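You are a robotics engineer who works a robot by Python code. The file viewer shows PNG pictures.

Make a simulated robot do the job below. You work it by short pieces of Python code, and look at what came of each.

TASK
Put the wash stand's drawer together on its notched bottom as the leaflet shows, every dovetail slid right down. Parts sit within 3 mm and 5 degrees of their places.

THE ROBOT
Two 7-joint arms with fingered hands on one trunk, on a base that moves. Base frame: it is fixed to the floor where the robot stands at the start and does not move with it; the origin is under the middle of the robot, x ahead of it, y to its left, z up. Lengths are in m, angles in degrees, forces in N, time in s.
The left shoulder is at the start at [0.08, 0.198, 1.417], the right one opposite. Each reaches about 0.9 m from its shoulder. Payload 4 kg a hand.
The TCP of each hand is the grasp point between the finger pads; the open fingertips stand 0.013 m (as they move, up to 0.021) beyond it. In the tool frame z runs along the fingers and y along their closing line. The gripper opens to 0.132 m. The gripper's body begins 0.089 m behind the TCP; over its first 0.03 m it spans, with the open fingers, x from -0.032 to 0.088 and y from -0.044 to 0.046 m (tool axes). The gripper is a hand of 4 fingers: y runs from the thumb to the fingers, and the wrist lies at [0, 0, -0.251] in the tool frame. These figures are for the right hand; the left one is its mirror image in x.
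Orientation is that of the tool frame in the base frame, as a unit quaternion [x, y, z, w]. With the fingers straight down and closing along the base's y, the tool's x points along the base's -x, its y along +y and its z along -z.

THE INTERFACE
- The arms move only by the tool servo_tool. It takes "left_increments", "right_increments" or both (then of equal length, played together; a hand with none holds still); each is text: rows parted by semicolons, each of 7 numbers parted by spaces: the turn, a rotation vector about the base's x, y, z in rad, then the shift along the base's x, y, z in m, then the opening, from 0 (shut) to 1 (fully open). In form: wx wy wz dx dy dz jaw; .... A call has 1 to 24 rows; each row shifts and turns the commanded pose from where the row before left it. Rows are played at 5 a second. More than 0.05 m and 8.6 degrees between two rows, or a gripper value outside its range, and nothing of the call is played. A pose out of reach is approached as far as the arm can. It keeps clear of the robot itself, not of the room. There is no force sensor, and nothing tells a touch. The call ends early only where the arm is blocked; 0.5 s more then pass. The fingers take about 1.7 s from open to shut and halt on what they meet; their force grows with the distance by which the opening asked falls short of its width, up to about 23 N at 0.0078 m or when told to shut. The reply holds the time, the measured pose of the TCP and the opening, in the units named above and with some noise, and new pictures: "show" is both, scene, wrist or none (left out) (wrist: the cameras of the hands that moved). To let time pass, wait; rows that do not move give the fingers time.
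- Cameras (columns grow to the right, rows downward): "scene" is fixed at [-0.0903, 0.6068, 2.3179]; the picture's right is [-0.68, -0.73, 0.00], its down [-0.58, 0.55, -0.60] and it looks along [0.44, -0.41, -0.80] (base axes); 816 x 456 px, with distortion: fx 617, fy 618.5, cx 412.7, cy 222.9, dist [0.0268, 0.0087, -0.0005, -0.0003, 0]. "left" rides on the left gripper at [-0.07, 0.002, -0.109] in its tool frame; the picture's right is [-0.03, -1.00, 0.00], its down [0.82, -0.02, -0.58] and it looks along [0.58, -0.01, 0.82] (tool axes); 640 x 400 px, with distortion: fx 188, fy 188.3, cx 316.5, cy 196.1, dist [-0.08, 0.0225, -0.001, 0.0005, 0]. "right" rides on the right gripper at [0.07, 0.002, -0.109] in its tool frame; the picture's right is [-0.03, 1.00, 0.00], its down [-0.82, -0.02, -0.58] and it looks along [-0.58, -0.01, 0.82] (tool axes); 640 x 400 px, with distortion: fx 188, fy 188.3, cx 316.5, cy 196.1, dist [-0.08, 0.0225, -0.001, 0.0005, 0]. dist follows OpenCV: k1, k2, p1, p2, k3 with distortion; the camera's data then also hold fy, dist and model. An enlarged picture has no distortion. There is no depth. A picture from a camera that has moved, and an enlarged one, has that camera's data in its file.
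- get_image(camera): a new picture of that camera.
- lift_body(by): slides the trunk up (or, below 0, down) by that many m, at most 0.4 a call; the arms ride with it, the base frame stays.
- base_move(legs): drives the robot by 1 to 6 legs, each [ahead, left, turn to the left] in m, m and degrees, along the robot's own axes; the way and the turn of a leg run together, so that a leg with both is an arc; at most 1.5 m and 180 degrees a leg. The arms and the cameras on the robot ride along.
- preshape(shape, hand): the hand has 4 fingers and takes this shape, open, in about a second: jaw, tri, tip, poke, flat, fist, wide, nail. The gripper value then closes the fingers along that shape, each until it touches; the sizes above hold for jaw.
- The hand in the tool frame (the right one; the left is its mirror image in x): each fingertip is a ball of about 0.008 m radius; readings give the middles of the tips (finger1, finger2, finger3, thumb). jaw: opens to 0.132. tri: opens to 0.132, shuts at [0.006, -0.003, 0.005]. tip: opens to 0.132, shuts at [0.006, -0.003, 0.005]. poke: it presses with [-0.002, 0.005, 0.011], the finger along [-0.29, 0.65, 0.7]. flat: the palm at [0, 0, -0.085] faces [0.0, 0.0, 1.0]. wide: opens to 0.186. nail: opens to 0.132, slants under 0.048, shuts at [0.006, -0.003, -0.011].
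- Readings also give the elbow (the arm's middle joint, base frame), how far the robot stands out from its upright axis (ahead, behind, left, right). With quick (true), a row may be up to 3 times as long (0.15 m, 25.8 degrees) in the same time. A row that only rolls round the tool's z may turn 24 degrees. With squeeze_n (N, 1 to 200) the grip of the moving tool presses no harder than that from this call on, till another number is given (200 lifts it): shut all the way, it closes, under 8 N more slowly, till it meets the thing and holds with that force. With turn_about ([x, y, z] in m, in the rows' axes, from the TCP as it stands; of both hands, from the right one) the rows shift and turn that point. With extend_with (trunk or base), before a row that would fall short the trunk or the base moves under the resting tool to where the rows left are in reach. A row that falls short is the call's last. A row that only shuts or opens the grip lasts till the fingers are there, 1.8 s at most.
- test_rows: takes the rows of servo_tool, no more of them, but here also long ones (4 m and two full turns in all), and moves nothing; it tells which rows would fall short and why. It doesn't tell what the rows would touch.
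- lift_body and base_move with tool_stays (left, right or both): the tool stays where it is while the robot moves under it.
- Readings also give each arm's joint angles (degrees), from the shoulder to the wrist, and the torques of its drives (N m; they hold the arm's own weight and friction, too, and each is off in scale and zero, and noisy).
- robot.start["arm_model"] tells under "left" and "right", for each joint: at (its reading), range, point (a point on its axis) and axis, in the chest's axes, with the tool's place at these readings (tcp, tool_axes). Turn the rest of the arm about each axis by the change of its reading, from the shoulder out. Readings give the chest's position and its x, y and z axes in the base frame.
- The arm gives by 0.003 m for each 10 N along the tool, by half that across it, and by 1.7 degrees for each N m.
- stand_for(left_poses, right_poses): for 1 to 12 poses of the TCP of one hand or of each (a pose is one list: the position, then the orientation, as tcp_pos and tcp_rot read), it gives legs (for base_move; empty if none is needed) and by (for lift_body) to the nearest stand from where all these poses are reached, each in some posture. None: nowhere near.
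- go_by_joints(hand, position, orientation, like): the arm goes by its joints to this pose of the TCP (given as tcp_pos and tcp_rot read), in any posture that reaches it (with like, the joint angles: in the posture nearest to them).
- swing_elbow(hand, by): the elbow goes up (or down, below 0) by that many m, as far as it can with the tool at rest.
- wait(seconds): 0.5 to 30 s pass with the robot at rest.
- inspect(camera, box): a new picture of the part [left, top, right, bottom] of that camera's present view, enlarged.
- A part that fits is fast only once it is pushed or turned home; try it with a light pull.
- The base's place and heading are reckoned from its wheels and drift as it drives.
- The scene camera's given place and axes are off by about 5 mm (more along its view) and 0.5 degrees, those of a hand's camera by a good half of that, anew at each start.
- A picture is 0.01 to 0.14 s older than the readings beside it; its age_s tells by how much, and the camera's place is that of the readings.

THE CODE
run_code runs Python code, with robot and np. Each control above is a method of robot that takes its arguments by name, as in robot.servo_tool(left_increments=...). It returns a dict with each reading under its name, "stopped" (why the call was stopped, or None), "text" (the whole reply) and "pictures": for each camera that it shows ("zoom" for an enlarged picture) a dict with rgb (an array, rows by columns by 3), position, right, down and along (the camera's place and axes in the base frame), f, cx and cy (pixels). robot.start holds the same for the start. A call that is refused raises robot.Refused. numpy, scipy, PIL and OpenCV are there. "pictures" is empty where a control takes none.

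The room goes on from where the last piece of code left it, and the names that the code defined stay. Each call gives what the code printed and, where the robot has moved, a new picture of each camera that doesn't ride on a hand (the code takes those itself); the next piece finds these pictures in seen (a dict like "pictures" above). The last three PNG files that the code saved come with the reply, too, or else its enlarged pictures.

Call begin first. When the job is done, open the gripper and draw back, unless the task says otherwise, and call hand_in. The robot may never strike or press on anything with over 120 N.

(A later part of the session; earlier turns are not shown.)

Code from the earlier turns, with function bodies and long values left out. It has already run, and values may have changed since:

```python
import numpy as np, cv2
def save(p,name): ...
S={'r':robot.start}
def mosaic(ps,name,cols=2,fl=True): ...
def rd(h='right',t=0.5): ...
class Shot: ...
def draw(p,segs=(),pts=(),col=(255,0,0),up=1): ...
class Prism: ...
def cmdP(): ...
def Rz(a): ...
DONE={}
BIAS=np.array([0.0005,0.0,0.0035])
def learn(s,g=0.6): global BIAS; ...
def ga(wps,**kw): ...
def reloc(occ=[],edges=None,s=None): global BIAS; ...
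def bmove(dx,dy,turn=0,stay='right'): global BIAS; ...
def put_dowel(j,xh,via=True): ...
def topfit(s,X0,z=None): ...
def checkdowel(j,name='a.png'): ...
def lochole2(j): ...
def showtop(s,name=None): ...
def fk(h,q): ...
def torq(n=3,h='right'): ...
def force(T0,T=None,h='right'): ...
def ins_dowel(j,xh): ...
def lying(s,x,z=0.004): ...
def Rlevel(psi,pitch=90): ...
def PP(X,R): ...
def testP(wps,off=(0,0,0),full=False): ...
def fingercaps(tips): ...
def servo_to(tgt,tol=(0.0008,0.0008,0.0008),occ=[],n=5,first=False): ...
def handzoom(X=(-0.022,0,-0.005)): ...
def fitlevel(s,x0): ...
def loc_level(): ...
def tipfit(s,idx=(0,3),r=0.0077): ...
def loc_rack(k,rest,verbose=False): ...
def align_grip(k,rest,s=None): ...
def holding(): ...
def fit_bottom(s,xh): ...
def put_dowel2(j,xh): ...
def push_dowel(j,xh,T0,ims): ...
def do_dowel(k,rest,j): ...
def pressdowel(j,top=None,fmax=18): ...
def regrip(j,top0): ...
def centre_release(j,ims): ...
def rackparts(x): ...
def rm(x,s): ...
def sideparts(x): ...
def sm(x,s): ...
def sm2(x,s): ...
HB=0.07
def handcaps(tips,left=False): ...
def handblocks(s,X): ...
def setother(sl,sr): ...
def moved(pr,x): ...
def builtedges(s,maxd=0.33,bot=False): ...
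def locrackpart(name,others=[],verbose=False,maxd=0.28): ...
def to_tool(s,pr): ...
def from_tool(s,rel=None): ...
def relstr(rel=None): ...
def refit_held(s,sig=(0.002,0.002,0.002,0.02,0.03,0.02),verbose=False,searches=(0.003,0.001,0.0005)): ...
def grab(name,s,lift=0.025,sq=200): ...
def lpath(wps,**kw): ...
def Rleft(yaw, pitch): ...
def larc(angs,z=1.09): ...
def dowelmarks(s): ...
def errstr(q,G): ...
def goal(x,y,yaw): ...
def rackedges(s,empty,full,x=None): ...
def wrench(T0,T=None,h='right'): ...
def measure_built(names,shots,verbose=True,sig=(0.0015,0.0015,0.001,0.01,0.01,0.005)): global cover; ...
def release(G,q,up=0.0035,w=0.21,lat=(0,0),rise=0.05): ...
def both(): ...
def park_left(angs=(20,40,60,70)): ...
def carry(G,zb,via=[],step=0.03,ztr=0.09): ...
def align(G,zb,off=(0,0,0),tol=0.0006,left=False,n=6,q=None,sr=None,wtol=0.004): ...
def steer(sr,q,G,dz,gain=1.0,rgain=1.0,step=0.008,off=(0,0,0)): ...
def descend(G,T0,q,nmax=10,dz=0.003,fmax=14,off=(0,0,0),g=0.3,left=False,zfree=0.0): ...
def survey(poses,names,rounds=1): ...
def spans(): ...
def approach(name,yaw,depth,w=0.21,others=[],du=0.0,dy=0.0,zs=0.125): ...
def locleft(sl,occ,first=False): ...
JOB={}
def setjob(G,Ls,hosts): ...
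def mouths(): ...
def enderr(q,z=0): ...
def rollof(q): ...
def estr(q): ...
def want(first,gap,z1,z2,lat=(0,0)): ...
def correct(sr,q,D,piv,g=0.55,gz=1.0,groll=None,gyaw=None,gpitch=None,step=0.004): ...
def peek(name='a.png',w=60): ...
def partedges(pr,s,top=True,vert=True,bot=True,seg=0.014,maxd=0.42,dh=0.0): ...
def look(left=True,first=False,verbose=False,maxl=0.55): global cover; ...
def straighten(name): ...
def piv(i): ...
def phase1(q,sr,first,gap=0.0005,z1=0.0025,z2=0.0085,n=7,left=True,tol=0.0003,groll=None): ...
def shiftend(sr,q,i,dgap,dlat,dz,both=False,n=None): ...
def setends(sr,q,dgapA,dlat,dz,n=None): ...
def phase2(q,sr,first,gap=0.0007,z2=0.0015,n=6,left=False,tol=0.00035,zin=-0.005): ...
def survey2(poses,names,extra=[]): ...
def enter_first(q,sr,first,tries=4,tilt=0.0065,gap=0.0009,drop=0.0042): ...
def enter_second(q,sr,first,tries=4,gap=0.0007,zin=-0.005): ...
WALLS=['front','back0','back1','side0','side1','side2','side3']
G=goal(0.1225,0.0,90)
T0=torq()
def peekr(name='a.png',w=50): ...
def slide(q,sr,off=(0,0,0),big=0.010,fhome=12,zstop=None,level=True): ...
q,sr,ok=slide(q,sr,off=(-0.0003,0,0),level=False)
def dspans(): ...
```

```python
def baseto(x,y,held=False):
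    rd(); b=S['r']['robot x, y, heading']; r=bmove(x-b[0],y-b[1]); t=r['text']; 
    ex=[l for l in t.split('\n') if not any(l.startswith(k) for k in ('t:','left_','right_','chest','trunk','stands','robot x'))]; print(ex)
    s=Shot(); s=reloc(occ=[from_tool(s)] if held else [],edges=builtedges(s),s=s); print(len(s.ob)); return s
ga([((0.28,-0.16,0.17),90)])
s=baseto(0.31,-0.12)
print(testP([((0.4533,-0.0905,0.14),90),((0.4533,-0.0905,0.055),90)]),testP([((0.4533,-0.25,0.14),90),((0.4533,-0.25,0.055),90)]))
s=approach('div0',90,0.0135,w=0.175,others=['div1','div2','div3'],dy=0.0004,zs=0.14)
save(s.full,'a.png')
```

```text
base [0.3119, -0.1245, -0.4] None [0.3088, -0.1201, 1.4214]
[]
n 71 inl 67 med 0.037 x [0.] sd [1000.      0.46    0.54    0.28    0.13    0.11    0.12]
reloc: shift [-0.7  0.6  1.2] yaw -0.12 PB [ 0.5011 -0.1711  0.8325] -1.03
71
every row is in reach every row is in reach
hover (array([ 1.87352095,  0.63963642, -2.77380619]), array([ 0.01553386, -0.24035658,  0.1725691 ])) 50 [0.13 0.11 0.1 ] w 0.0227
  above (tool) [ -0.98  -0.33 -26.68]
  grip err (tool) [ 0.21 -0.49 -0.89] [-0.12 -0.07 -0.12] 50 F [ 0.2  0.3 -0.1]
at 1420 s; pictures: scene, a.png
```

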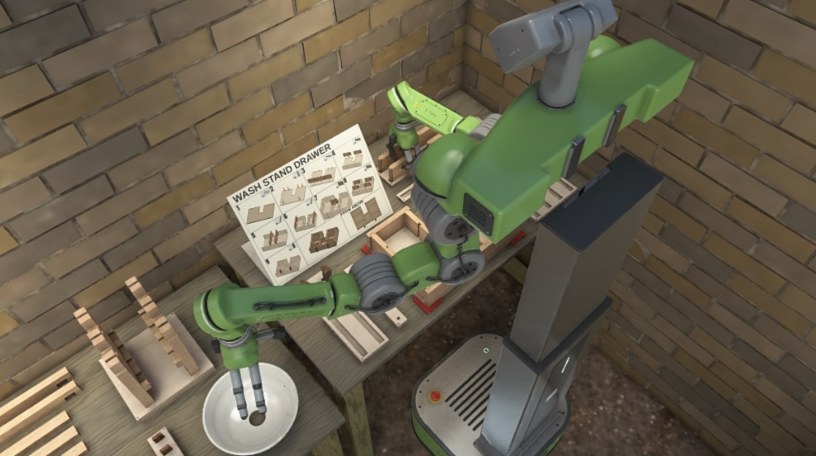

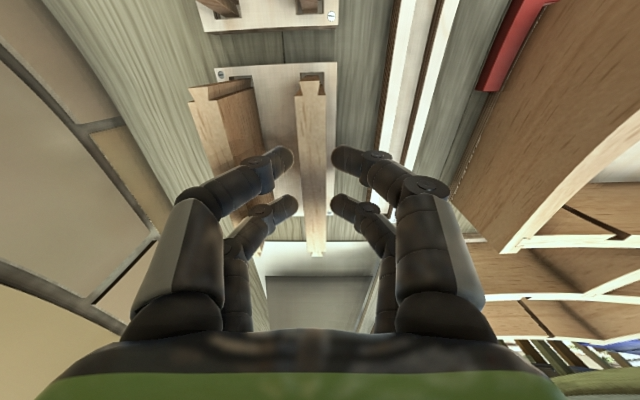

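```python
def bringdiv(name,s,x,y,hosts,bx=0.17):
    global G,T0
    s=grab(name,s); c=cmdP()[0]+BIAS
    ga([((c[0],c[1],0.16),),((0.27,-0.14,0.16),90)])
    baseto(bx,-0.11,held=True)
    G=goal(x,y,90); setjob(G,0.1116,hosts)
    carry(G,0.084,ztr=0.097); rd(); print(S['r']['right_joint angles'])
    T0=torq(); q,sr=look(left=False); learn(sr); print(estr(q),look.n,(look.sd*1000).round(2)); print(errstr(q,G)); print(relstr())
    save(sr.full,'b.png')
    z=[sr.zoom(q.w([-0.058,0,0.035]),w=50),sr.zoom(q.w([0.058,0,0.07]),w=50)]
    mosaic([draw(p,[(e['A'],e['B']) for e in partedges(q,sr)],[]) for p in z],'a.png')
    return q,sr
q,sr=bringdiv('div0',s,0.1775,0.10875,['side3','side1'],bx=0.21)
```

```text
before top in tool [ 0.5   1.18 -7.61] turn(tool xyz) [-0.07 -0.12 -0.12]
0.0118 [[0.0186, 0.0127, 0.0047], [-0.0181, 0.0121, 0.0043], [-0.0181, -0.0121, 0.0039], [0.0187, -0.0117, 0.005]]
F [-0.5  0.2 -0.9]
F [ 0.2 -0.  -1.3]
n 83 inl 82 med 0.036 x [-0.13 -0.53 -1.19 11.33 -4.41  6.51] sd [0.02 0.03 0.06 0.89 0.83 0.48]
after top in tool [ 0.53  1.05 -8.8 ] turn(tool xyz) [ 0.58 -0.37  0.25]
base [0.2023, -0.1064, -0.3] None [0.2081, -0.1057, 1.4267]
[]
n 112 inl 108 med 0.047 x [0.] sd [1000.      0.33    0.37    0.15    0.08    0.07    0.1 ]
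reloc: shift [ 0.6 -0.9  0.6] yaw 0.0 PB [ 0.5006 -0.1701  0.8325] -1.03
112
[-31.7, 1.0, 52.4, 51.4, 130.8, 133.3, -17.0]
A gap 2.12 lat 0.16 z 15.47 | B gap -1.04 lat -1.04 z 14.67 | lean -0.97 [(226, 0.036)] [0.05 0.04 0.08 0.92 0.92 0.47 1.  ]
bottom [-0.52  1.76 85.07] turn [-0.41  0.97 -0.46] ends [-1.   1.8 85.5] [-0.   1.8 84.6]
top in tool [ 0.5   0.33 -8.71] turn(tool xyz) [-0.46  0.14  0.54]
at 1440 s; pictures: scene, b.png, a.png
```

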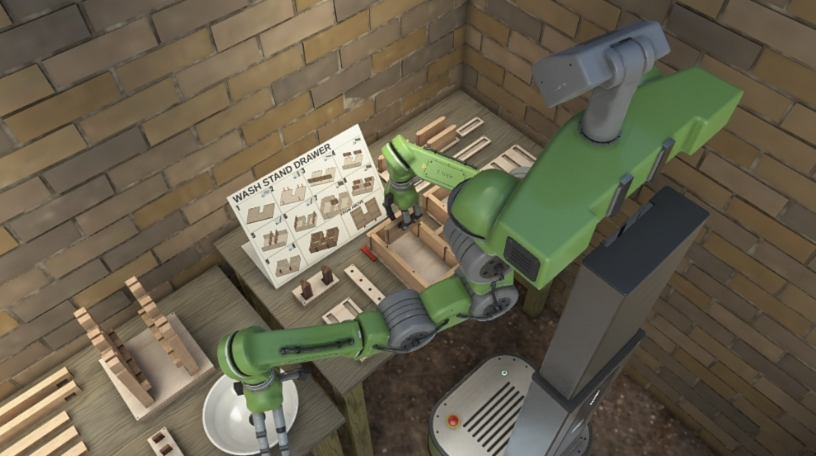

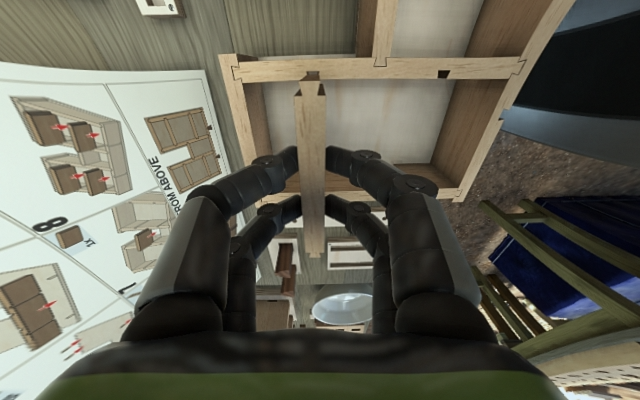

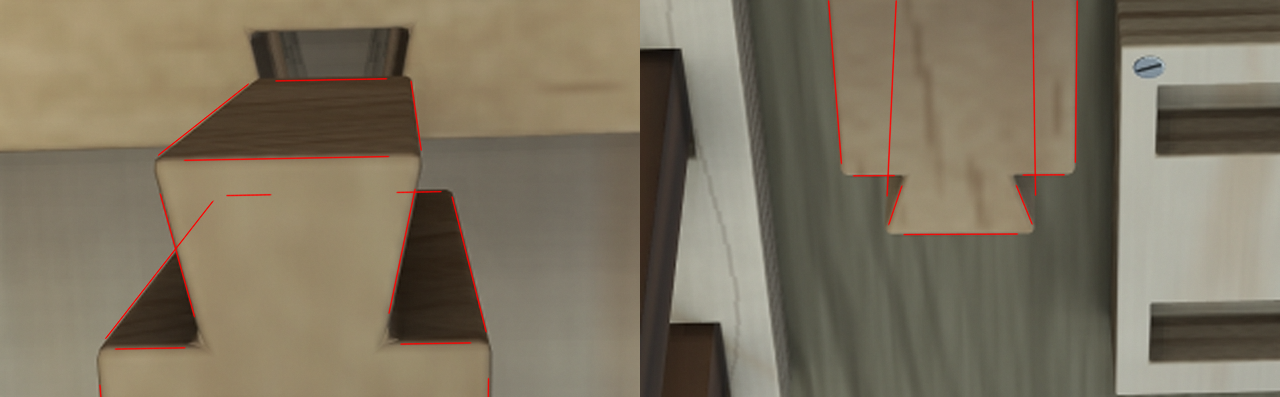

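```python
q,sr,ok=enter_first(q,sr,0,tries=3,tilt=0.0048,gap=0.0008); print(ok)
if ok: q,sr,ok=enter_second(q,sr,0,tries=2,gap=0.0006,zin=-0.0035); print(ok)
peekr()
```

```text
p1 A gap -0.15 lat 0.30 z 3.65 | B gap 1.30 lat 0.07 z 7.53 | lean -0.06 [(222, 0.036)]
p1 A gap -0.02 lat 0.69 z 2.01 | B gap 1.17 lat 0.45 z 5.88 | lean -0.02 [(222, 0.036)]
p1 A gap 0.62 lat -0.04 z 1.95 | B gap 0.53 lat -0.23 z 6.00 | lean -0.03 [(222, 0.038)]
drop1 A gap 1.22 lat 0.03 z -5.05 | B gap -0.05 lat 0.51 z -0.62 | lean 0.37 [2.7 0.3 0.2] top in tool [ 0.52  0.44 -8.7 ] turn(tool xyz) [-0.05  0.26  0.33]
True
p2 A gap 0.49 lat 0.22 z -3.90 | B gap 0.71 lat 0.41 z 1.44 | lean -0.01 [2.  1.6 0.5]
p2 A gap 0.49 lat 0.21 z -3.95 | B gap 0.71 lat 0.68 z 1.33 | lean -0.06 [1.8 1.4 0.5]
p2 A gap 0.48 lat 0.19 z -3.89 | B gap 0.72 lat 0.67 z 1.33 | lean -0.07 [2.4 1.4 0.2]
p2 A gap 0.56 lat 0.18 z -2.61 | B gap 0.62 lat -0.23 z 2.26 | lean -0.01 [2.3 1.2 0.4]
drop2 A gap 0.54 lat 0.24 z -4.81 | B gap 0.56 lat 0.10 z -2.74 | lean -0.43 [1.1 1.  0.1] top in tool [ 0.39  0.39 -8.74] turn(tool xyz) [-0.69 -0.05  0.14]
True
at 1456 s; pictures: scene, a.png
```

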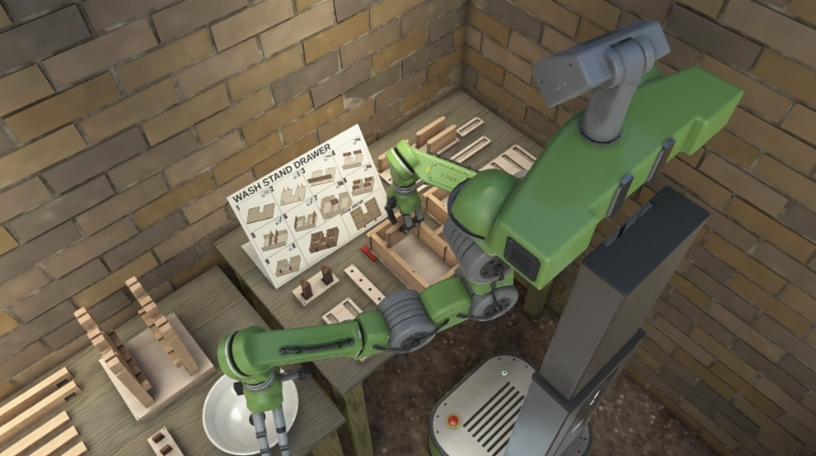

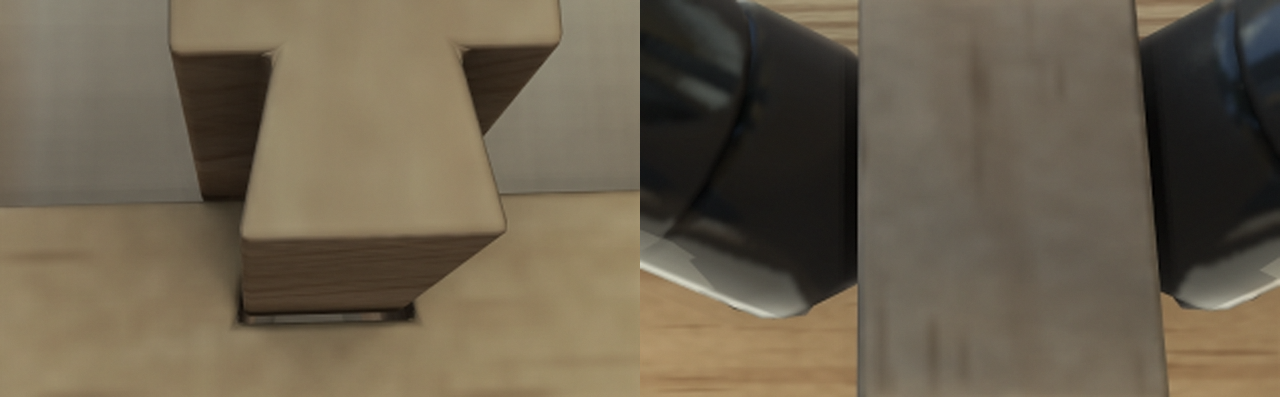

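```python
def autooff():
    M=mouths(); c=(M[0][0]+M[1][0])/2-JOB['G'].t; return np.array([c[0],c[1],0])
q,sr,ok=slide(q,sr,off=autooff()); print(ok,estr(q)); peekr(); save(sr.full,'b.png')
```

```text
A gap 0.40 lat -0.05 z -5.70 | B gap 0.68 lat -0.05 z -5.60 | lean -0.33 [-0.1  0.4  0.4 -0.1  0.2  0. ]
top [-0.76 -0.5  54.69] turn [0.41 0.3  0.09] W [ 0.8  2.1  0.2 -0.2  0.3 -0. ] slip 8.7
top [-0.23  0.05 44.57] turn [ 0.23  0.46 -0.12] W [ 0.5  1.  -0.  -0.2  0.4  0. ] slip 8.6
top [-0.91 -0.25 34.75] turn [ 0.28 -0.09 -0.17] W [ 2.9  2.2  0.2 -0.3  0.4 -0. ] slip 8.7
top [-0.85  0.61 25.09] turn [ 0.06 -0.12 -0.06] W [ 1.9 -2.3  0.6 -0.2  0.2 -0. ] slip 8.6
top [-0.87  0.53 15.64] turn [0.23 0.16 0.02] W [ 0.4 -1.1  1.3 -0.2  0.2  0. ] slip 8.5
top [-0.92  0.66  5.24] turn [0.39 0.49 0.08] W [ 1.4 -3.3  2.4 -0.1  0.2  0. ] slip 8.4
top [-0.95  0.58  2.59] turn [0.32 0.35 0.1 ] W [ 4.  -1.1  2.  -0.3  0.4  0. ] slip 8.4
top [-0.99  0.55  0.75] turn [0.65 0.6  0.08] W [ 3.5 -1.2  2.3 -0.2  0.3  0. ] slip 8.8
top [-0.98  0.55 -0.26] turn [0.24 0.13 0.09] W [-0.  -2.1  5.5 -0.1  0.2  0. ] slip 8.7
top [-0.96  0.57 -0.32] turn [0.3  0.38 0.1 ] W [-1.3 -2.3 10.6 -0.   0.1  0. ] slip 8.9
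True A gap 1.29 lat 0.53 z -70.60 | B gap -0.21 lat 0.42 z -70.03 | lean -0.39
at 1482 s; pictures: scene, a.png, b.png
```

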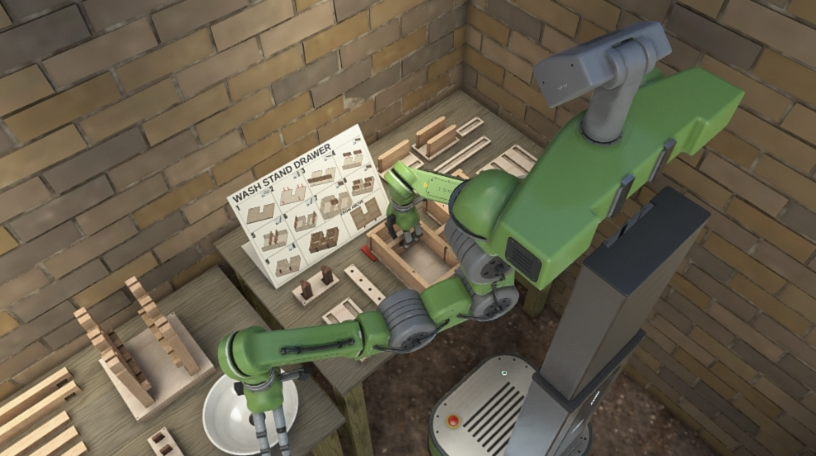

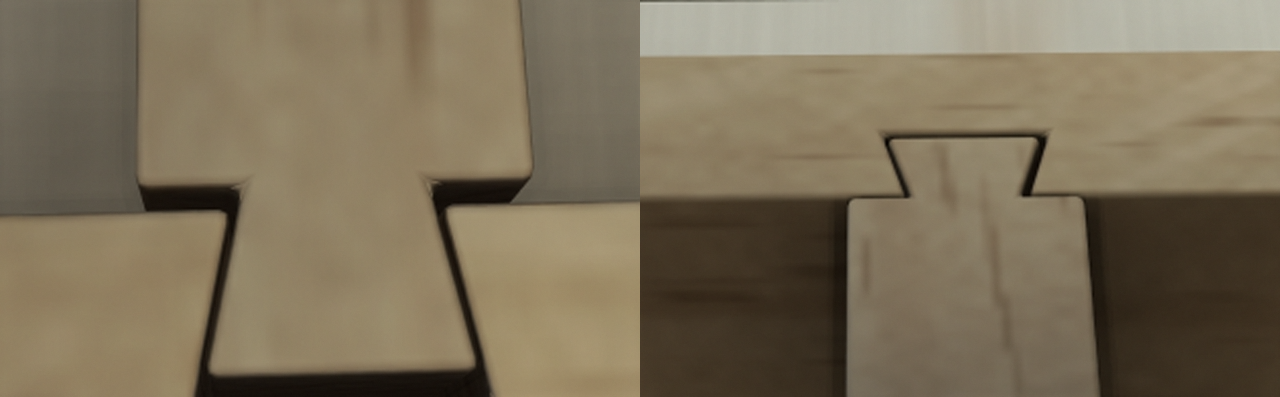

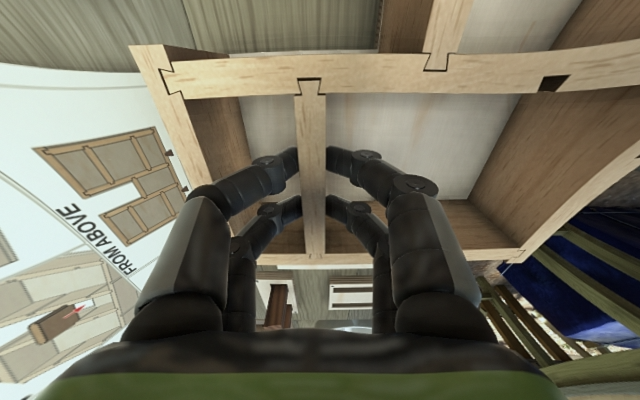

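```python
def finish(q,poses):
    name=q.name; release(G,q,up=0.003,w=0.18,lat=(0,0),rise=0.05); WALLS.append(name)
    sh=survey2(poses,WALLS); dspans()
finish(q,[((0.10,0.11,0.16),90),((0.13,-0.11,0.16),90)])
ga([((0.28,-0.16,0.17),90)])
s=baseto(0.31,-0.12)
s=approach('div2',90,0.0135,w=0.175,others=['div1','div3'],dy=0.0004,zs=0.14)
save(s.full,'a.png')
```

```text
front bottom [-0.66 -0.11  0.06] turn [-0.   -0.    0.13] ends [-0.2 -0.1  0.1] [-1.1 -0.1  0.1] sd [0.31 0.07 0.15] [0.03 0.03 0.03]
back0 bottom [-0.61  0.11  0.09] turn [-0.01 -0.    0.01] ends [-0.6  0.1  0.1] [-0.6  0.1  0.1] sd [0.33 0.07 0.19] [0.03 0.03 0.07]
back1 bottom [-0.64  0.19  0.08] turn [-0.  -0.   0.1] ends [-0.8  0.2  0.1] [-0.5  0.2  0.1] sd [0.35 0.07 0.19] [0.03 0.03 0.07]
side0 bottom [-0.33  0.12 -0.19] turn [-0.   -0.01  0.06] ends [-0.3 -0.  -0.2] [-0.3  0.2 -0.2] sd [0.31 0.05 0.12] [0.03 0.03 0.02]
side1 bottom [-0.99  0.38  0.01] turn [-0.   -0.    0.07] ends [-1.   0.5  0. ] [-1.   0.2  0. ] sd [0.31 0.17 0.2 ] [0.03 0.03 0.1 ]
side2 bottom [-0.44  0.23  0.04] turn [0.   0.   0.05] ends [-0.4  0.1  0. ] [-0.4  0.3  0. ] sd [0.31 0.15 0.18] [0.03 0.03 0.09]
side3 bottom [-0.93  0.06  0.26] turn [-0.01 -0.    0.09] ends [-0.9  0.2  0.3] [-0.9 -0.1  0.3] sd [0.3  0.05 0.1 ] [0.03 0.03 0.03]
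notch bottom [-0.61  0.18  0.14] turn [-0.    0.    0.22] ends [-0.5  0.2  0.1] [-0.8  0.2  0.1] sd [0.3  0.07 0.11] [0.03 0.03 0.05]
div0 bottom [-0.81  0.49 -0.48] turn [0.01 0.   0.06] ends [-0.7  0.5 -0.5] [-0.9  0.5 -0.5] sd [0.31 0.07 0.12] [0.03 0.03 0.07]
[(185, 0.033), (230, 0.036)]
R front slack 1.22 X -0.34 -0.44
R rear slack 1.19 X -0.34 -0.44
L front slack 1.43 X -0.94 -0.98
L rear slack 1.38 X -0.94 -0.98
base [0.3151, -0.1196, -0.6] None [0.3149, -0.1196, 1.4221]
[]
n 70 inl 66 med 0.044 x [0.] sd [1000.      0.5     0.58    0.29    0.13    0.12    0.13]
reloc: shift [-0.4  0.5 -0.8] yaw 0.01 PB [ 0.501  -0.1706  0.8325] -1.04
70
hover (array([0.66353268, 4.51820835, 0.5738443 ]), array([ 0.31836429, -0.24609532, -0.16937479])) 63 [0.12 0.1  0.1 ] w 0.0248
  above (tool) [ -0.66   0.87 -25.41]
  above (tool) [  0.76  -0.08 -25.36]
  grip err (tool) [ 1.54 -0.99 -1.49] [-0.11  0.23  0.32] 57 F [-0.4  0.   0.4]
  grip err (tool) [ 0.85 -0.59  0.24] [0.01 0.24 0.29] 57 F [-0.2  0.1  0.3]
at 1507 s; pictures: scene, a.png
```

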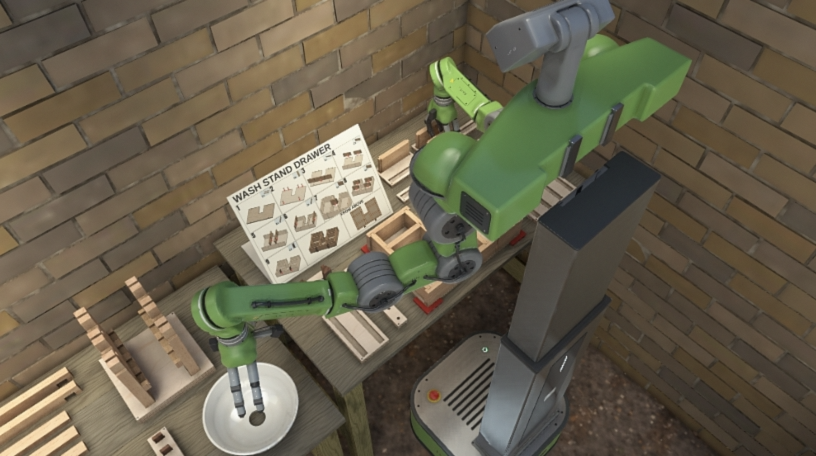

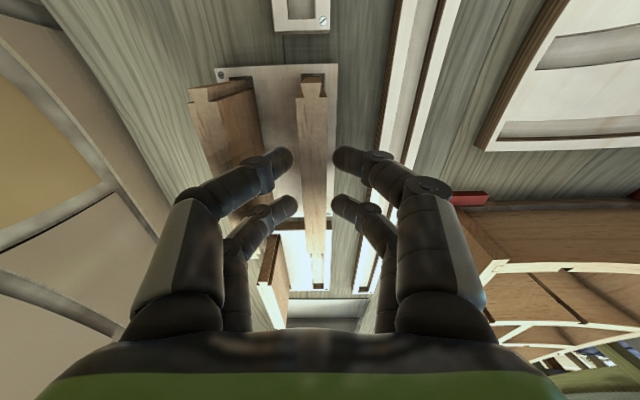

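```python
q,sr=bringdiv('div2',s,0.0675,0.10875,['side3','side1'],bx=0.17)
assert abs(enderr(q)[:,2].mean()-0.014)<0.006 and np.abs(enderr(q)[:,1]).max()<0.005
q,sr,ok=enter_first(q,sr,0,tries=3,tilt=0.0055,gap=0.0008); print(ok)
if ok: q,sr,ok=enter_second(q,sr,0,tries=2,gap=0.0006,zin=-0.0035); print(ok)
peekr('c.png')
```

```text
before top in tool [-0.16  1.33 -8.74] turn(tool xyz) [0.24 0.01 0.29]
0.0114 [[0.0177, 0.0126, 0.0047], [-0.0185, 0.0118, 0.0038], [-0.0178, -0.0115, 0.0039], [0.019, -0.0122, 0.0046]]
F [-0.4  0.2 -1. ]
F [ 0.6  0.  -1.4]
n 83 inl 81 med 0.042 x [-0.24 -0.25 -0.52  7.94 -3.92  4.07] sd [0.03 0.03 0.06 0.87 0.85 0.47]
after top in tool [-0.26  1.35 -9.25] turn(tool xyz) [ 0.69 -0.22  0.53]
base [0.1722, -0.1101, -0.7] None [0.176, -0.1103, 1.4212]
[]
n 98 inl 95 med 0.047 x [0.] sd [1000.      0.34    0.4     0.16    0.09    0.07    0.11]
reloc: shift [0.8 2.6 1. ] yaw 0.09 PB [ 0.5005 -0.1728  0.8325] -1.13
98
[-38.0, -12.4, 54.8, 67.9, 123.4, 143.8, -18.8]
A gap 0.51 lat 0.07 z 14.98 | B gap 0.93 lat -0.77 z 14.98 | lean -0.30 [(198, 0.05)] [0.06 0.04 0.08 1.   1.18 0.59 1.  ]
bottom [-0.61 -0.06 84.98] turn [ 0.    0.3  -0.41] ends [-1.1 -0.1 85. ] [-0.2 -0.1 85. ]
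top in tool [-0.3   1.   -9.26] turn(tool xyz) [ 0.34 -0.17  0.68]
p1 A gap 0.31 lat -0.36 z 2.30 | B gap 1.21 lat -0.29 z 6.74 | lean -0.50 [(226, 0.047)]
p1 A gap 1.42 lat 0.72 z 2.10 | B gap 0.14 lat 0.79 z 7.46 | lean -0.09 [(231, 0.04)]
p1 A gap 0.42 lat 0.01 z 1.44 | B gap 1.14 lat 0.13 z 6.75 | lean -0.11 [(226, 0.046)]
p1 A gap 0.41 lat 0.02 z 1.46 | B gap 1.15 lat 0.14 z 6.76 | lean -0.11 [(226, 0.046)]
p1 A gap 0.68 lat -0.27 z 2.58 | B gap 0.88 lat -0.17 z 7.90 | lean -0.16 [(226, 0.043)]
drop1 A gap -0.01 lat -1.41 z 0.50 | B gap 1.46 lat -1.71 z 2.28 | lean -0.14 [1.2 2.1 4.9] top in tool [-0.7   0.9  -9.46] turn(tool xyz) [-0.01  1.4   0.87]
lift A gap 1.29 lat -1.37 z 1.08 | B gap 0.25 lat -1.48 z 5.92 | lean -0.32
p1 A gap 1.05 lat -0.53 z 1.76 | B gap 0.51 lat -0.60 z 7.09 | lean -0.14 [(226, 0.049)]
p1 A gap 0.60 lat -0.11 z 1.76 | B gap 0.96 lat -0.15 z 7.17 | lean -0.10 [(224, 0.045)]
drop1 A gap 0.52 lat 0.03 z -1.54 | B gap 1.03 lat 0.46 z 3.66 | lean 0.01 [2.2 1.4 0.5] top in tool [-0.59  0.91 -9.28] turn(tool xyz) [0.03 0.21 0.54]
True
p2 A gap 1.04 lat -0.14 z -2.23 | B gap 0.50 lat -0.48 z 2.63 | lean 0.15 [2.2 0.6 0.2]
p2 A gap 1.10 lat -0.14 z -2.85 | B gap 0.43 lat -0.76 z 1.70 | lean -0.03 [2.2 1.2 0.8]
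p2 A gap 0.84 lat -0.15 z -3.99 | B gap 0.71 lat 0.23 z 0.97 | lean -0.12 [1.8 1.1 0.4]
drop2 A gap 1.04 lat -0.10 z -6.49 | B gap 0.44 lat -0.20 z -3.39 | lean 0.28 [2.  1.1 0.3] top in tool [-0.36  0.89 -9.26] turn(tool xyz) [0.15 0.11 0.83]
True
at 1550 s; pictures: scene, b.png, a.png, c.png
```

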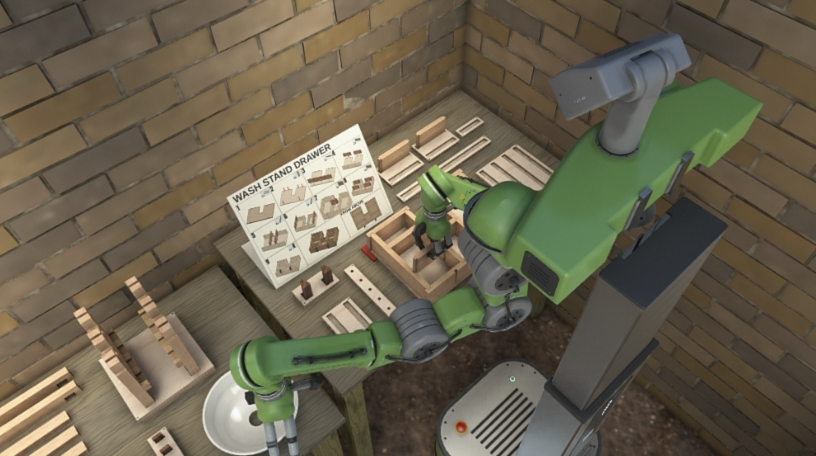

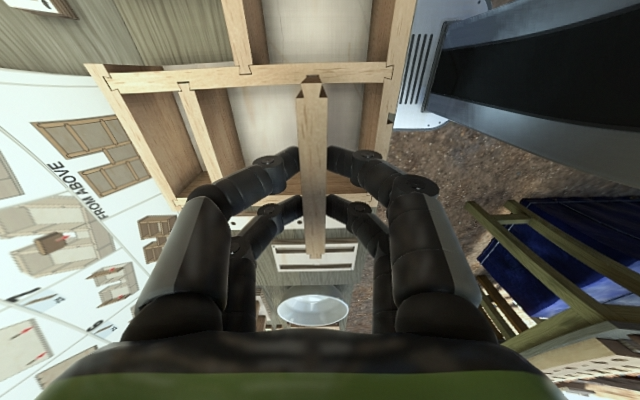

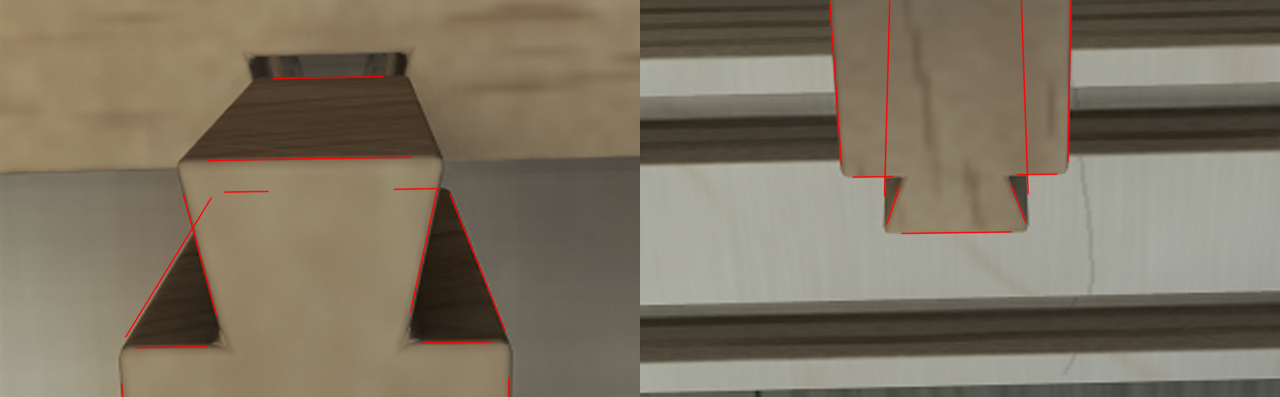

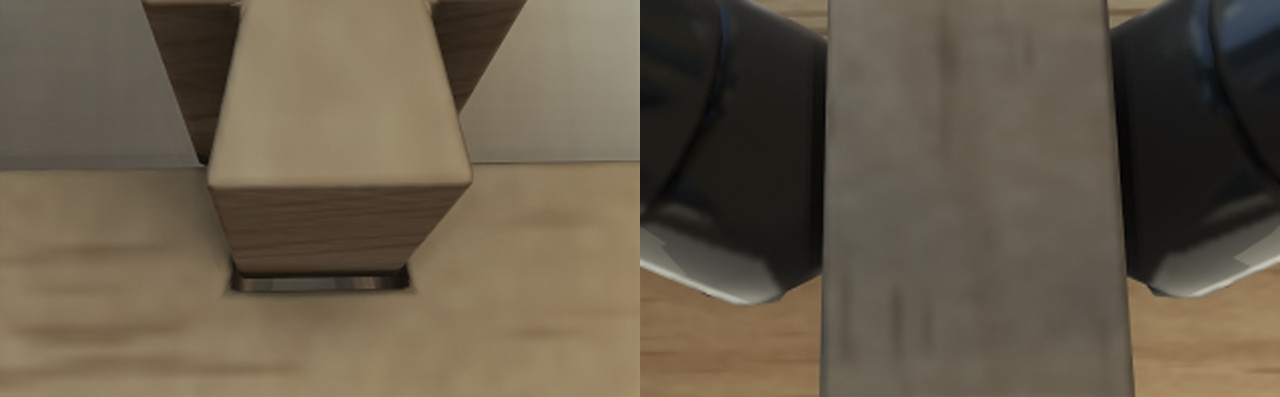

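```python
q,sr,ok=slide(q,sr,off=autooff()); print(ok,estr(q)); peekr(); save(sr.full,'b.png')
```

```text
A gap 0.51 lat -0.04 z -7.50 | B gap 0.92 lat 0.01 z -7.54 | lean 0.28 [ 0.7  0.2 -0.  -0.   0.1  0. ]
top [-1.24 -0.32 52.54] turn [ 0.22 -0.27  0.07] W [ 2.2  1.4  0.3 -0.2  0.4  0. ] slip 9.3
top [-1.25 -0.57 41.9 ] turn [ 0.47 -0.27  0.05] W [ 3.4  1.4  0.9 -0.3  0.5  0. ] slip 9.3
top [-1.27  0.39 32.58] turn [-0.28 -0.16  0.23] W [ 4.1 -0.1  1.6 -0.3  0.4  0. ] slip 9.2
top [-1.23 -0.22 22.5 ] turn [ 0.3  -0.1   0.16] W [ 5.2  0.9  1.6 -0.4  0.5  0. ] slip 9.1
top [-1.04  0.35 12.32] turn [ 0.19 -0.2   0.19] W [ 1.  -0.5 -0.3 -0.2  0.3  0. ] slip 8.9
top [-1.18  0.35  3.36] turn [ 0.4  -0.07  0.22] W [ 4.3 -0.6  1.5 -0.3  0.5  0.1] slip 8.9
top [-1.1   0.3   1.19] turn [ 0.37 -0.24  0.21] W [ 4.1 -0.4  1.9 -0.3  0.5  0.1] slip 9.0
top [-1.18 -0.57  0.64] turn [0.22 0.23 0.27] W [ 3.9 -0.4  3.5 -0.4  0.5  0.1] slip 9.8
top [-1.18 -0.55  0.59] turn [ 0.28 -1.19  0.23] W [ 1.2 -0.6  8.1 -0.3  0.5  0.1] slip 10.0
top [-1.13 -0.53  0.42] turn [ 0.36 -1.23  0.24] W [-0.  -2.5 13.9 -0.3  0.4  0.1] slip 10.1
True A gap 0.49 lat -1.56 z -69.92 | B gap 0.95 lat -1.12 z -69.21 | lean 1.23
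at 1575 s; pictures: scene, a.png, b.png
```

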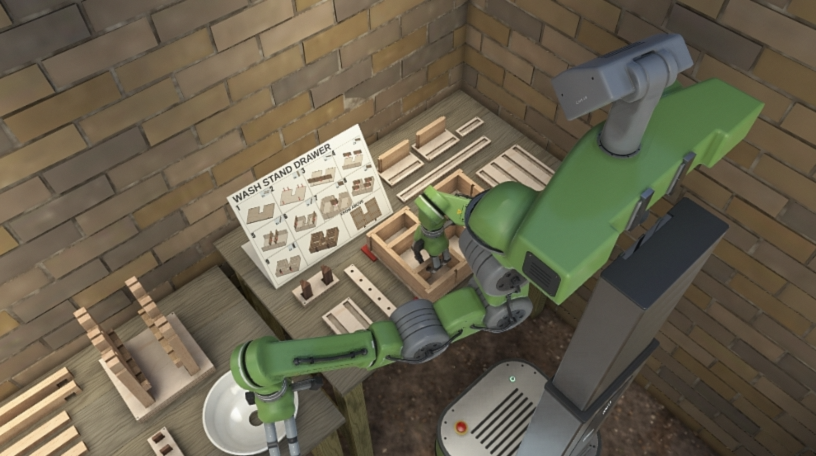

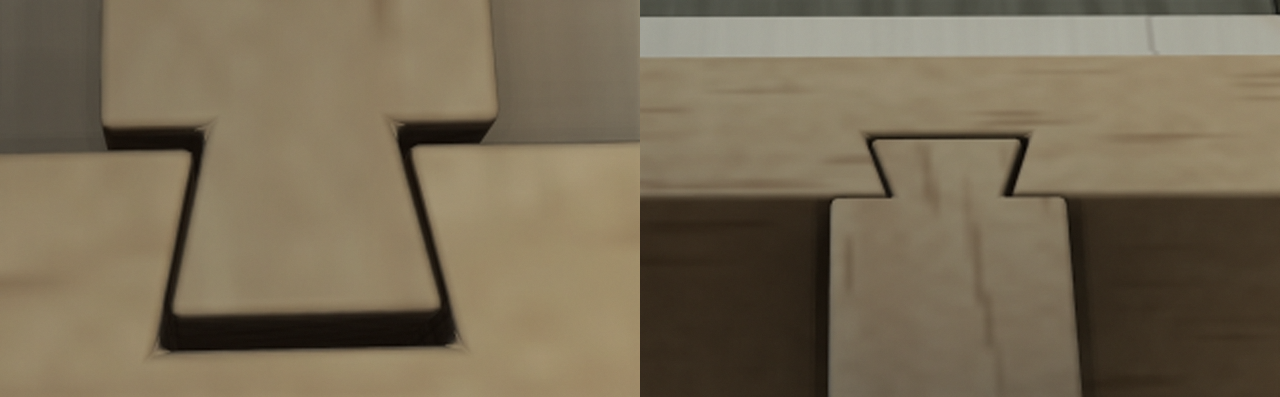

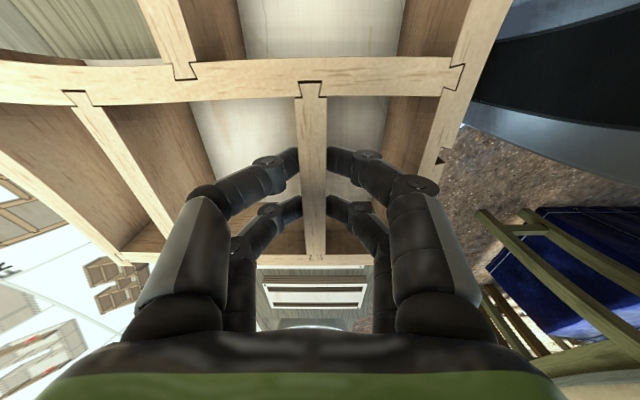

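```python
finish(q,[((0.12,0.11,0.16),90),((0.13,-0.11,0.16),90)])
ga([((0.28,-0.16,0.17),90)])
s=baseto(0.315,-0.12)
s=approach('div1',90,0.014,w=0.19,others=['div3'],dy=0.0,zs=0.14)
save(s.full,'a.png')
```

```text
front bottom [-0.66 -0.01  0.01] turn [-0.01 -0.    0.13] ends [-0.2 -0.   0. ] [-1.1 -0.  -0. ] sd [0.3  0.07 0.14] [0.03 0.03 0.03]
back0 bottom [-0.61  0.15  0.08] turn [-0.01 -0.    0.07] ends [-0.7  0.1  0.1] [-0.5  0.2  0.1] sd [0.32 0.07 0.19] [0.03 0.03 0.07]
back1 bottom [-0.65  0.23  0.1 ] turn [-0.01 -0.    0.03] ends [-0.7  0.2  0.1] [-0.6  0.2  0.1] sd [0.33 0.08 0.19] [0.03 0.03 0.08]
side0 bottom [-0.26  0.16 -0.22] turn [-0.   -0.    0.04] ends [-0.3  0.1 -0.2] [-0.3  0.2 -0.2] sd [0.3  0.05 0.12] [0.03 0.03 0.02]
side1 bottom [-1.11  0.38  0.  ] turn [ 0.    0.   -0.05] ends [-1.1  0.3 -0. ] [-1.1  0.5  0. ] sd [0.31 0.16 0.2 ] [0.03 0.03 0.08]
side2 bottom [-0.38  0.2   0.01] turn [0.   0.   0.03] ends [-0.4  0.1  0. ] [-0.4  0.3  0. ] sd [0.29 0.14 0.18] [0.03 0.03 0.08]
side3 bottom [-0.92  0.22  0.12] turn [ 0.   -0.    0.04] ends [-0.9  0.3  0.1] [-0.9  0.1  0.1] sd [0.29 0.06 0.1 ] [0.03 0.03 0.03]
notch bottom [-0.57  0.25  0.01] turn [-0.    0.    0.27] ends [-0.4  0.2  0. ] [-0.8  0.2  0. ] sd [0.29 0.07 0.1 ] [0.03 0.03 0.06]
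div0 bottom [-0.89  0.4  -0.47] turn [0.01 0.   0.09] ends [-0.8  0.4 -0.5] [-1.   0.4 -0.5] sd [0.3  0.08 0.12] [0.03 0.03 0.07]
div2 bottom [-0.97 -0.39  0.35] turn [-0.   -0.   -0.01] ends [-1.  -0.4  0.4] [-1.  -0.4  0.3] sd [0.3  0.08 0.16] [0.03 0.03 0.06]
[(191, 0.039), (241, 0.033)]
R front slack 1.14 X -0.27 -0.38
R rear slack 1.13 X -0.27 -0.38
L front slack 1.35 X -0.93 -1.11
L rear slack 1.16 X -0.93 -1.11
base [0.3134, -0.1227, -0.9] None [0.312, -0.1217, 1.4251]
[]
n 72 inl 68 med 0.045 x [0.] sd [1000.      0.47    0.57    0.27    0.13    0.11    0.13]
reloc: shift [-0.3 -2.3 -0.7] yaw -0.02 PB [ 0.5007 -0.1706  0.8325] -1.11
72
hover (array([-0.59269811,  4.49154783,  0.76645742]), array([ 0.03056276,  0.03846108, -0.08405184])) 36 [0.14 0.13 0.15] w 0.0257
  above (tool) [  0.21  -0.2  -25.66]
  grip err (tool) [ 0.1  -0.46  1.01] [-0.04  0.05 -0.01] 36 F [0.1 0.1 0.1]
at 1596 s; pictures: scene, a.png
```

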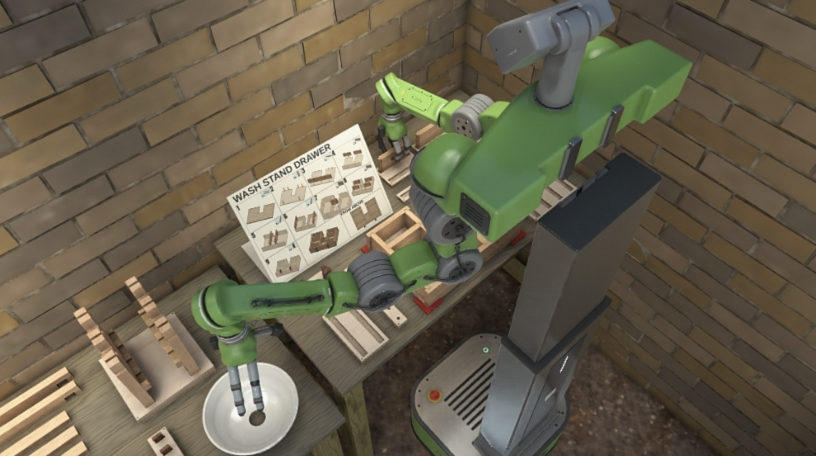

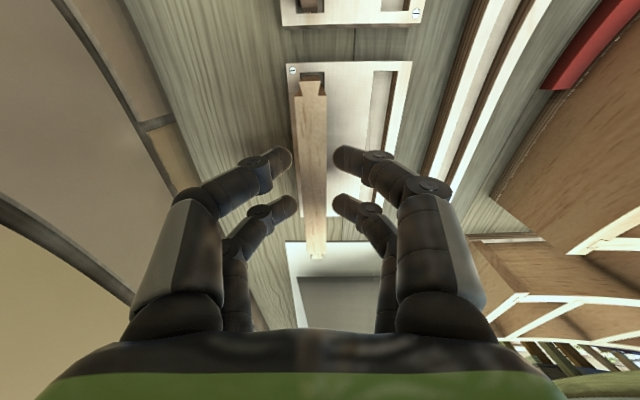

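```python
q,sr=bringdiv('div1',s,0.1775,-0.10875,['side0','side2'],bx=0.19)
assert abs(enderr(q)[:,2].mean()-0.014)<0.006 and np.abs(enderr(q)[:,1]).max()<0.005
q,sr,ok=enter_first(q,sr,0,tries=3,tilt=0.0055,gap=0.0008); print(ok)
if ok: q,sr,ok=enter_second(q,sr,0,tries=2,gap=0.0006,zin=-0.0035); print(ok)
peekr('c.png')
```

```text
before top in tool [  0.61   1.17 -10.01] turn(tool xyz) [ 0.05 -0.04 -0.01]
0.0107 [[0.0186, 0.0121, 0.0043], [-0.0186, 0.0116, 0.0048], [-0.0175, -0.0135, 0.0041], [0.0189, -0.0119, 0.0054]]
F [-0.8  0.  -1.6]
F [ 0.3  0.1 -1.3]
n 67 inl 52 med 0.077 x [ 0.65 -0.97 -1.79 14.15 10.34 13.98] sd [0.03 0.05 0.07 1.57 0.91 0.54]
after top in tool [  0.9    0.69 -11.8 ] turn(tool xyz) [0.86 0.55 0.79]
base [0.1849, -0.1106, -0.6] None [0.1886, -0.1084, 1.4178]
[]
n 119 inl 114 med 0.05 x [0.] sd [1000.      0.33    0.36    0.14    0.08    0.07    0.1 ]
reloc: shift [-0.3  3.8  0.9] yaw -0.06 PB [ 0.5007 -0.1747  0.8325] -1.05
119
[-3.2, -10.7, 56.2, 63.5, 126.1, 141.1, -51.9]
A gap 1.79 lat 0.11 z 10.60 | B gap -0.63 lat 0.60 z 13.13 | lean -0.18 [(195, 0.038)] [0.06 0.04 0.08 0.91 1.16 0.53 1.  ]
bottom [-0.68  1.43 81.87] turn [1.3  0.18 0.31] ends [-0.4  1.4 80.5] [-1.   1.4 83.3]
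top in tool [  0.62   0.75 -10.46] turn(tool xyz) [ 0.51 -0.48  0.59]
p1 A gap 0.84 lat 1.27 z 2.72 | B gap 0.39 lat 1.83 z 7.36 | lean -0.28 [(200, 0.036)]
p1 A gap 1.00 lat -0.22 z 1.86 | B gap 0.25 lat -0.63 z 7.16 | lean -0.05 [(196, 0.04)]
drop1 A gap 0.94 lat -0.01 z -2.26 | B gap 0.30 lat -0.31 z 2.65 | lean 0.14 [ 0.4 -0.3  0.7] top in tool [  0.61   0.8  -10.5 ] turn(tool xyz) [ 0.69 -0.31  0.54]
True
drop2 A gap 1.01 lat -0.01 z -4.92 | B gap 0.13 lat -0.22 z -3.10 | lean -0.95 [-2.  -0.8  0.9] top in tool [  0.81   0.6  -10.42] turn(tool xyz) [-0.2  -0.4   0.61]
True
at 1623 s; pictures: scene, b.png, a.png, c.png
```

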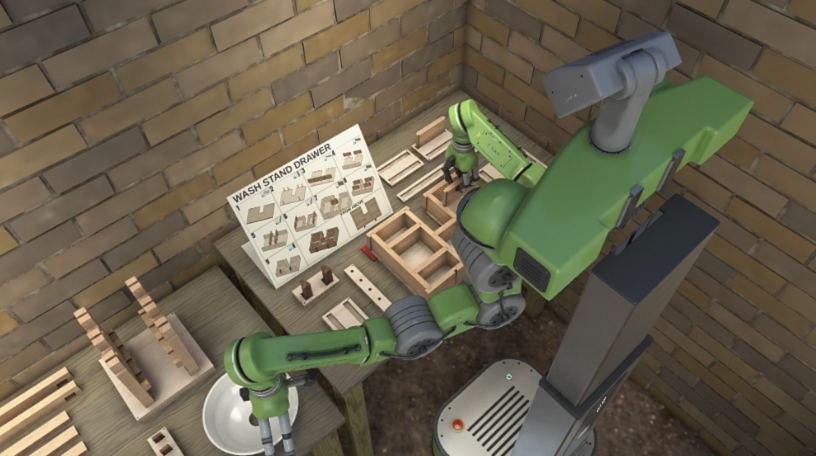

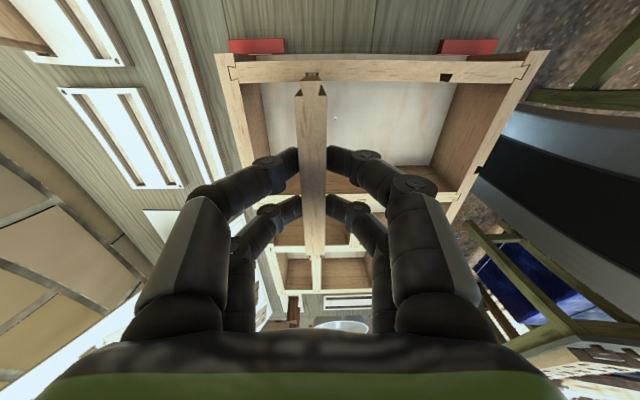

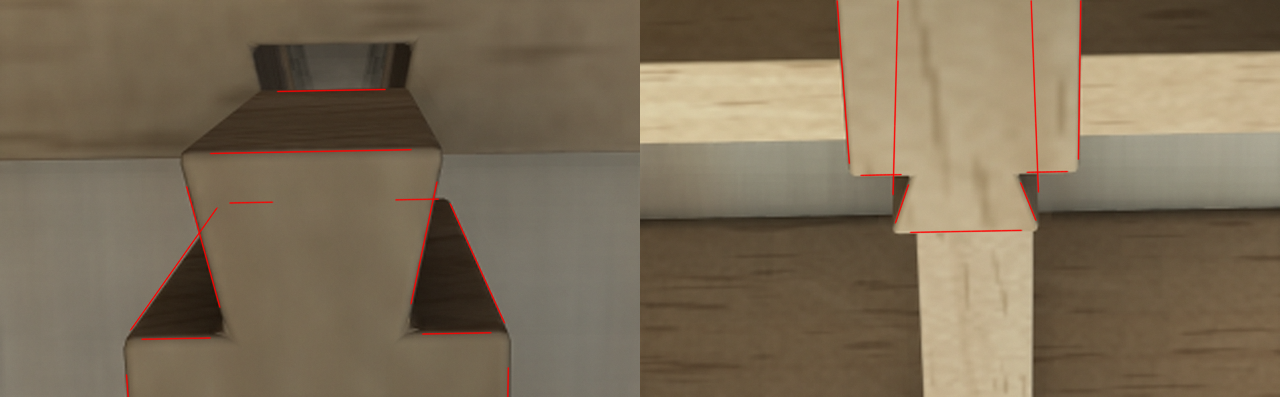

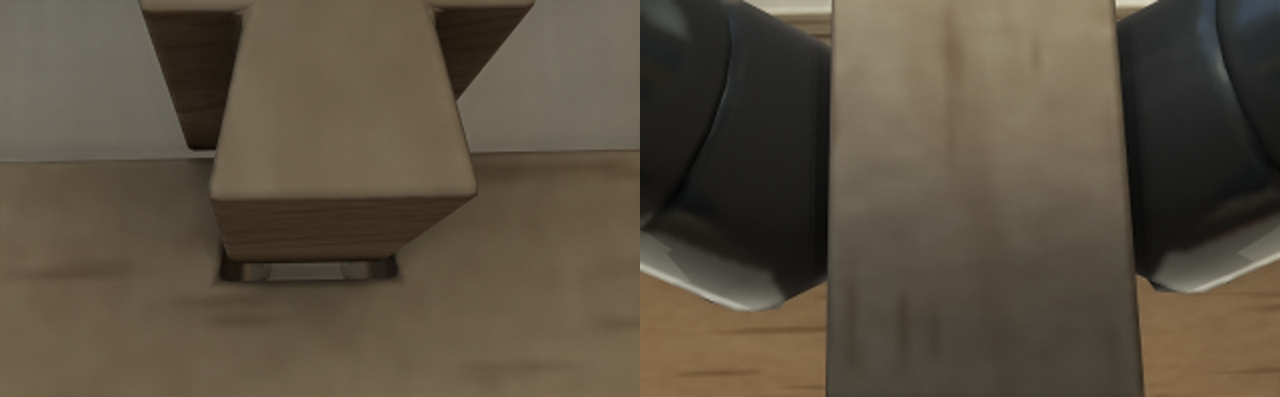

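```python
q,sr,ok=slide(q,sr,off=autooff()); print(ok,estr(q)); peekr(); save(sr.full,'b.png')
```

```text
A gap 0.79 lat -0.06 z -5.87 | B gap 0.33 lat -0.23 z -5.51 | lean -0.50 [-0.9 -0.5  0.1  0.1  0.1  0. ]
top [-0.59  0.7  54.37] turn [-0.1  -0.3   0.01] W [ 1.5 -1.2  0.5 -0.   0.2  0. ] slip 10.4
top [-0.5   0.09 45.17] turn [ 0.29 -0.21 -0.01] W [ 0.3  0.1  0.2 -0.   0.   0. ] slip 10.4
top [-0.15  0.26 35.39] turn [ 0.36 -0.02 -0.05] W [-0.1  0.   0.1 -0.   0.2 -0. ] slip 10.4
top [-0.55  2.45 24.88] turn [-0.11  0.09  0.17] W [ 2.9 -0.2  1.1  0.   0.2  0. ] slip 10.5
top [-0.56  0.44 14.94] turn [ 0.31 -0.09 -0.01] W [-0.2 -0.6  0.1  0.   0.1 -0. ] slip 10.2
top [-0.28 -0.21  5.52] turn [ 0.45 -0.71  0.16] W [-4.3  1.7  2.7  0.  -0.4  0. ] slip 10.1
top [-0.35 -0.25  1.95] turn [ 0.55 -0.74  0.14] W [ 1.2  1.9  1.3 -0.   0.2 -0. ] slip 10.1
top [-0.38 -0.31 -0.25] turn [ 0.41 -0.46  0.24] W [-1.7 -0.3  3.   0.1 -0.2  0.1] slip 10.2
top [-0.33 -0.3  -0.34] turn [ 0.48 -0.58  0.21] W [-2.6 -1.1  7.1  0.1  0.1  0.1] slip 10.3
top [-0.34 -0.32 -0.18] turn [ 0.39 -0.56  0.24] W [-2.  -0.  10.6  0.1  0.1  0.1] slip 10.7
True A gap 0.50 lat -0.85 z -70.56 | B gap 0.63 lat -0.49 z -69.80 | lean 0.56
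at 1649 s; pictures: scene, a.png, b.png
```

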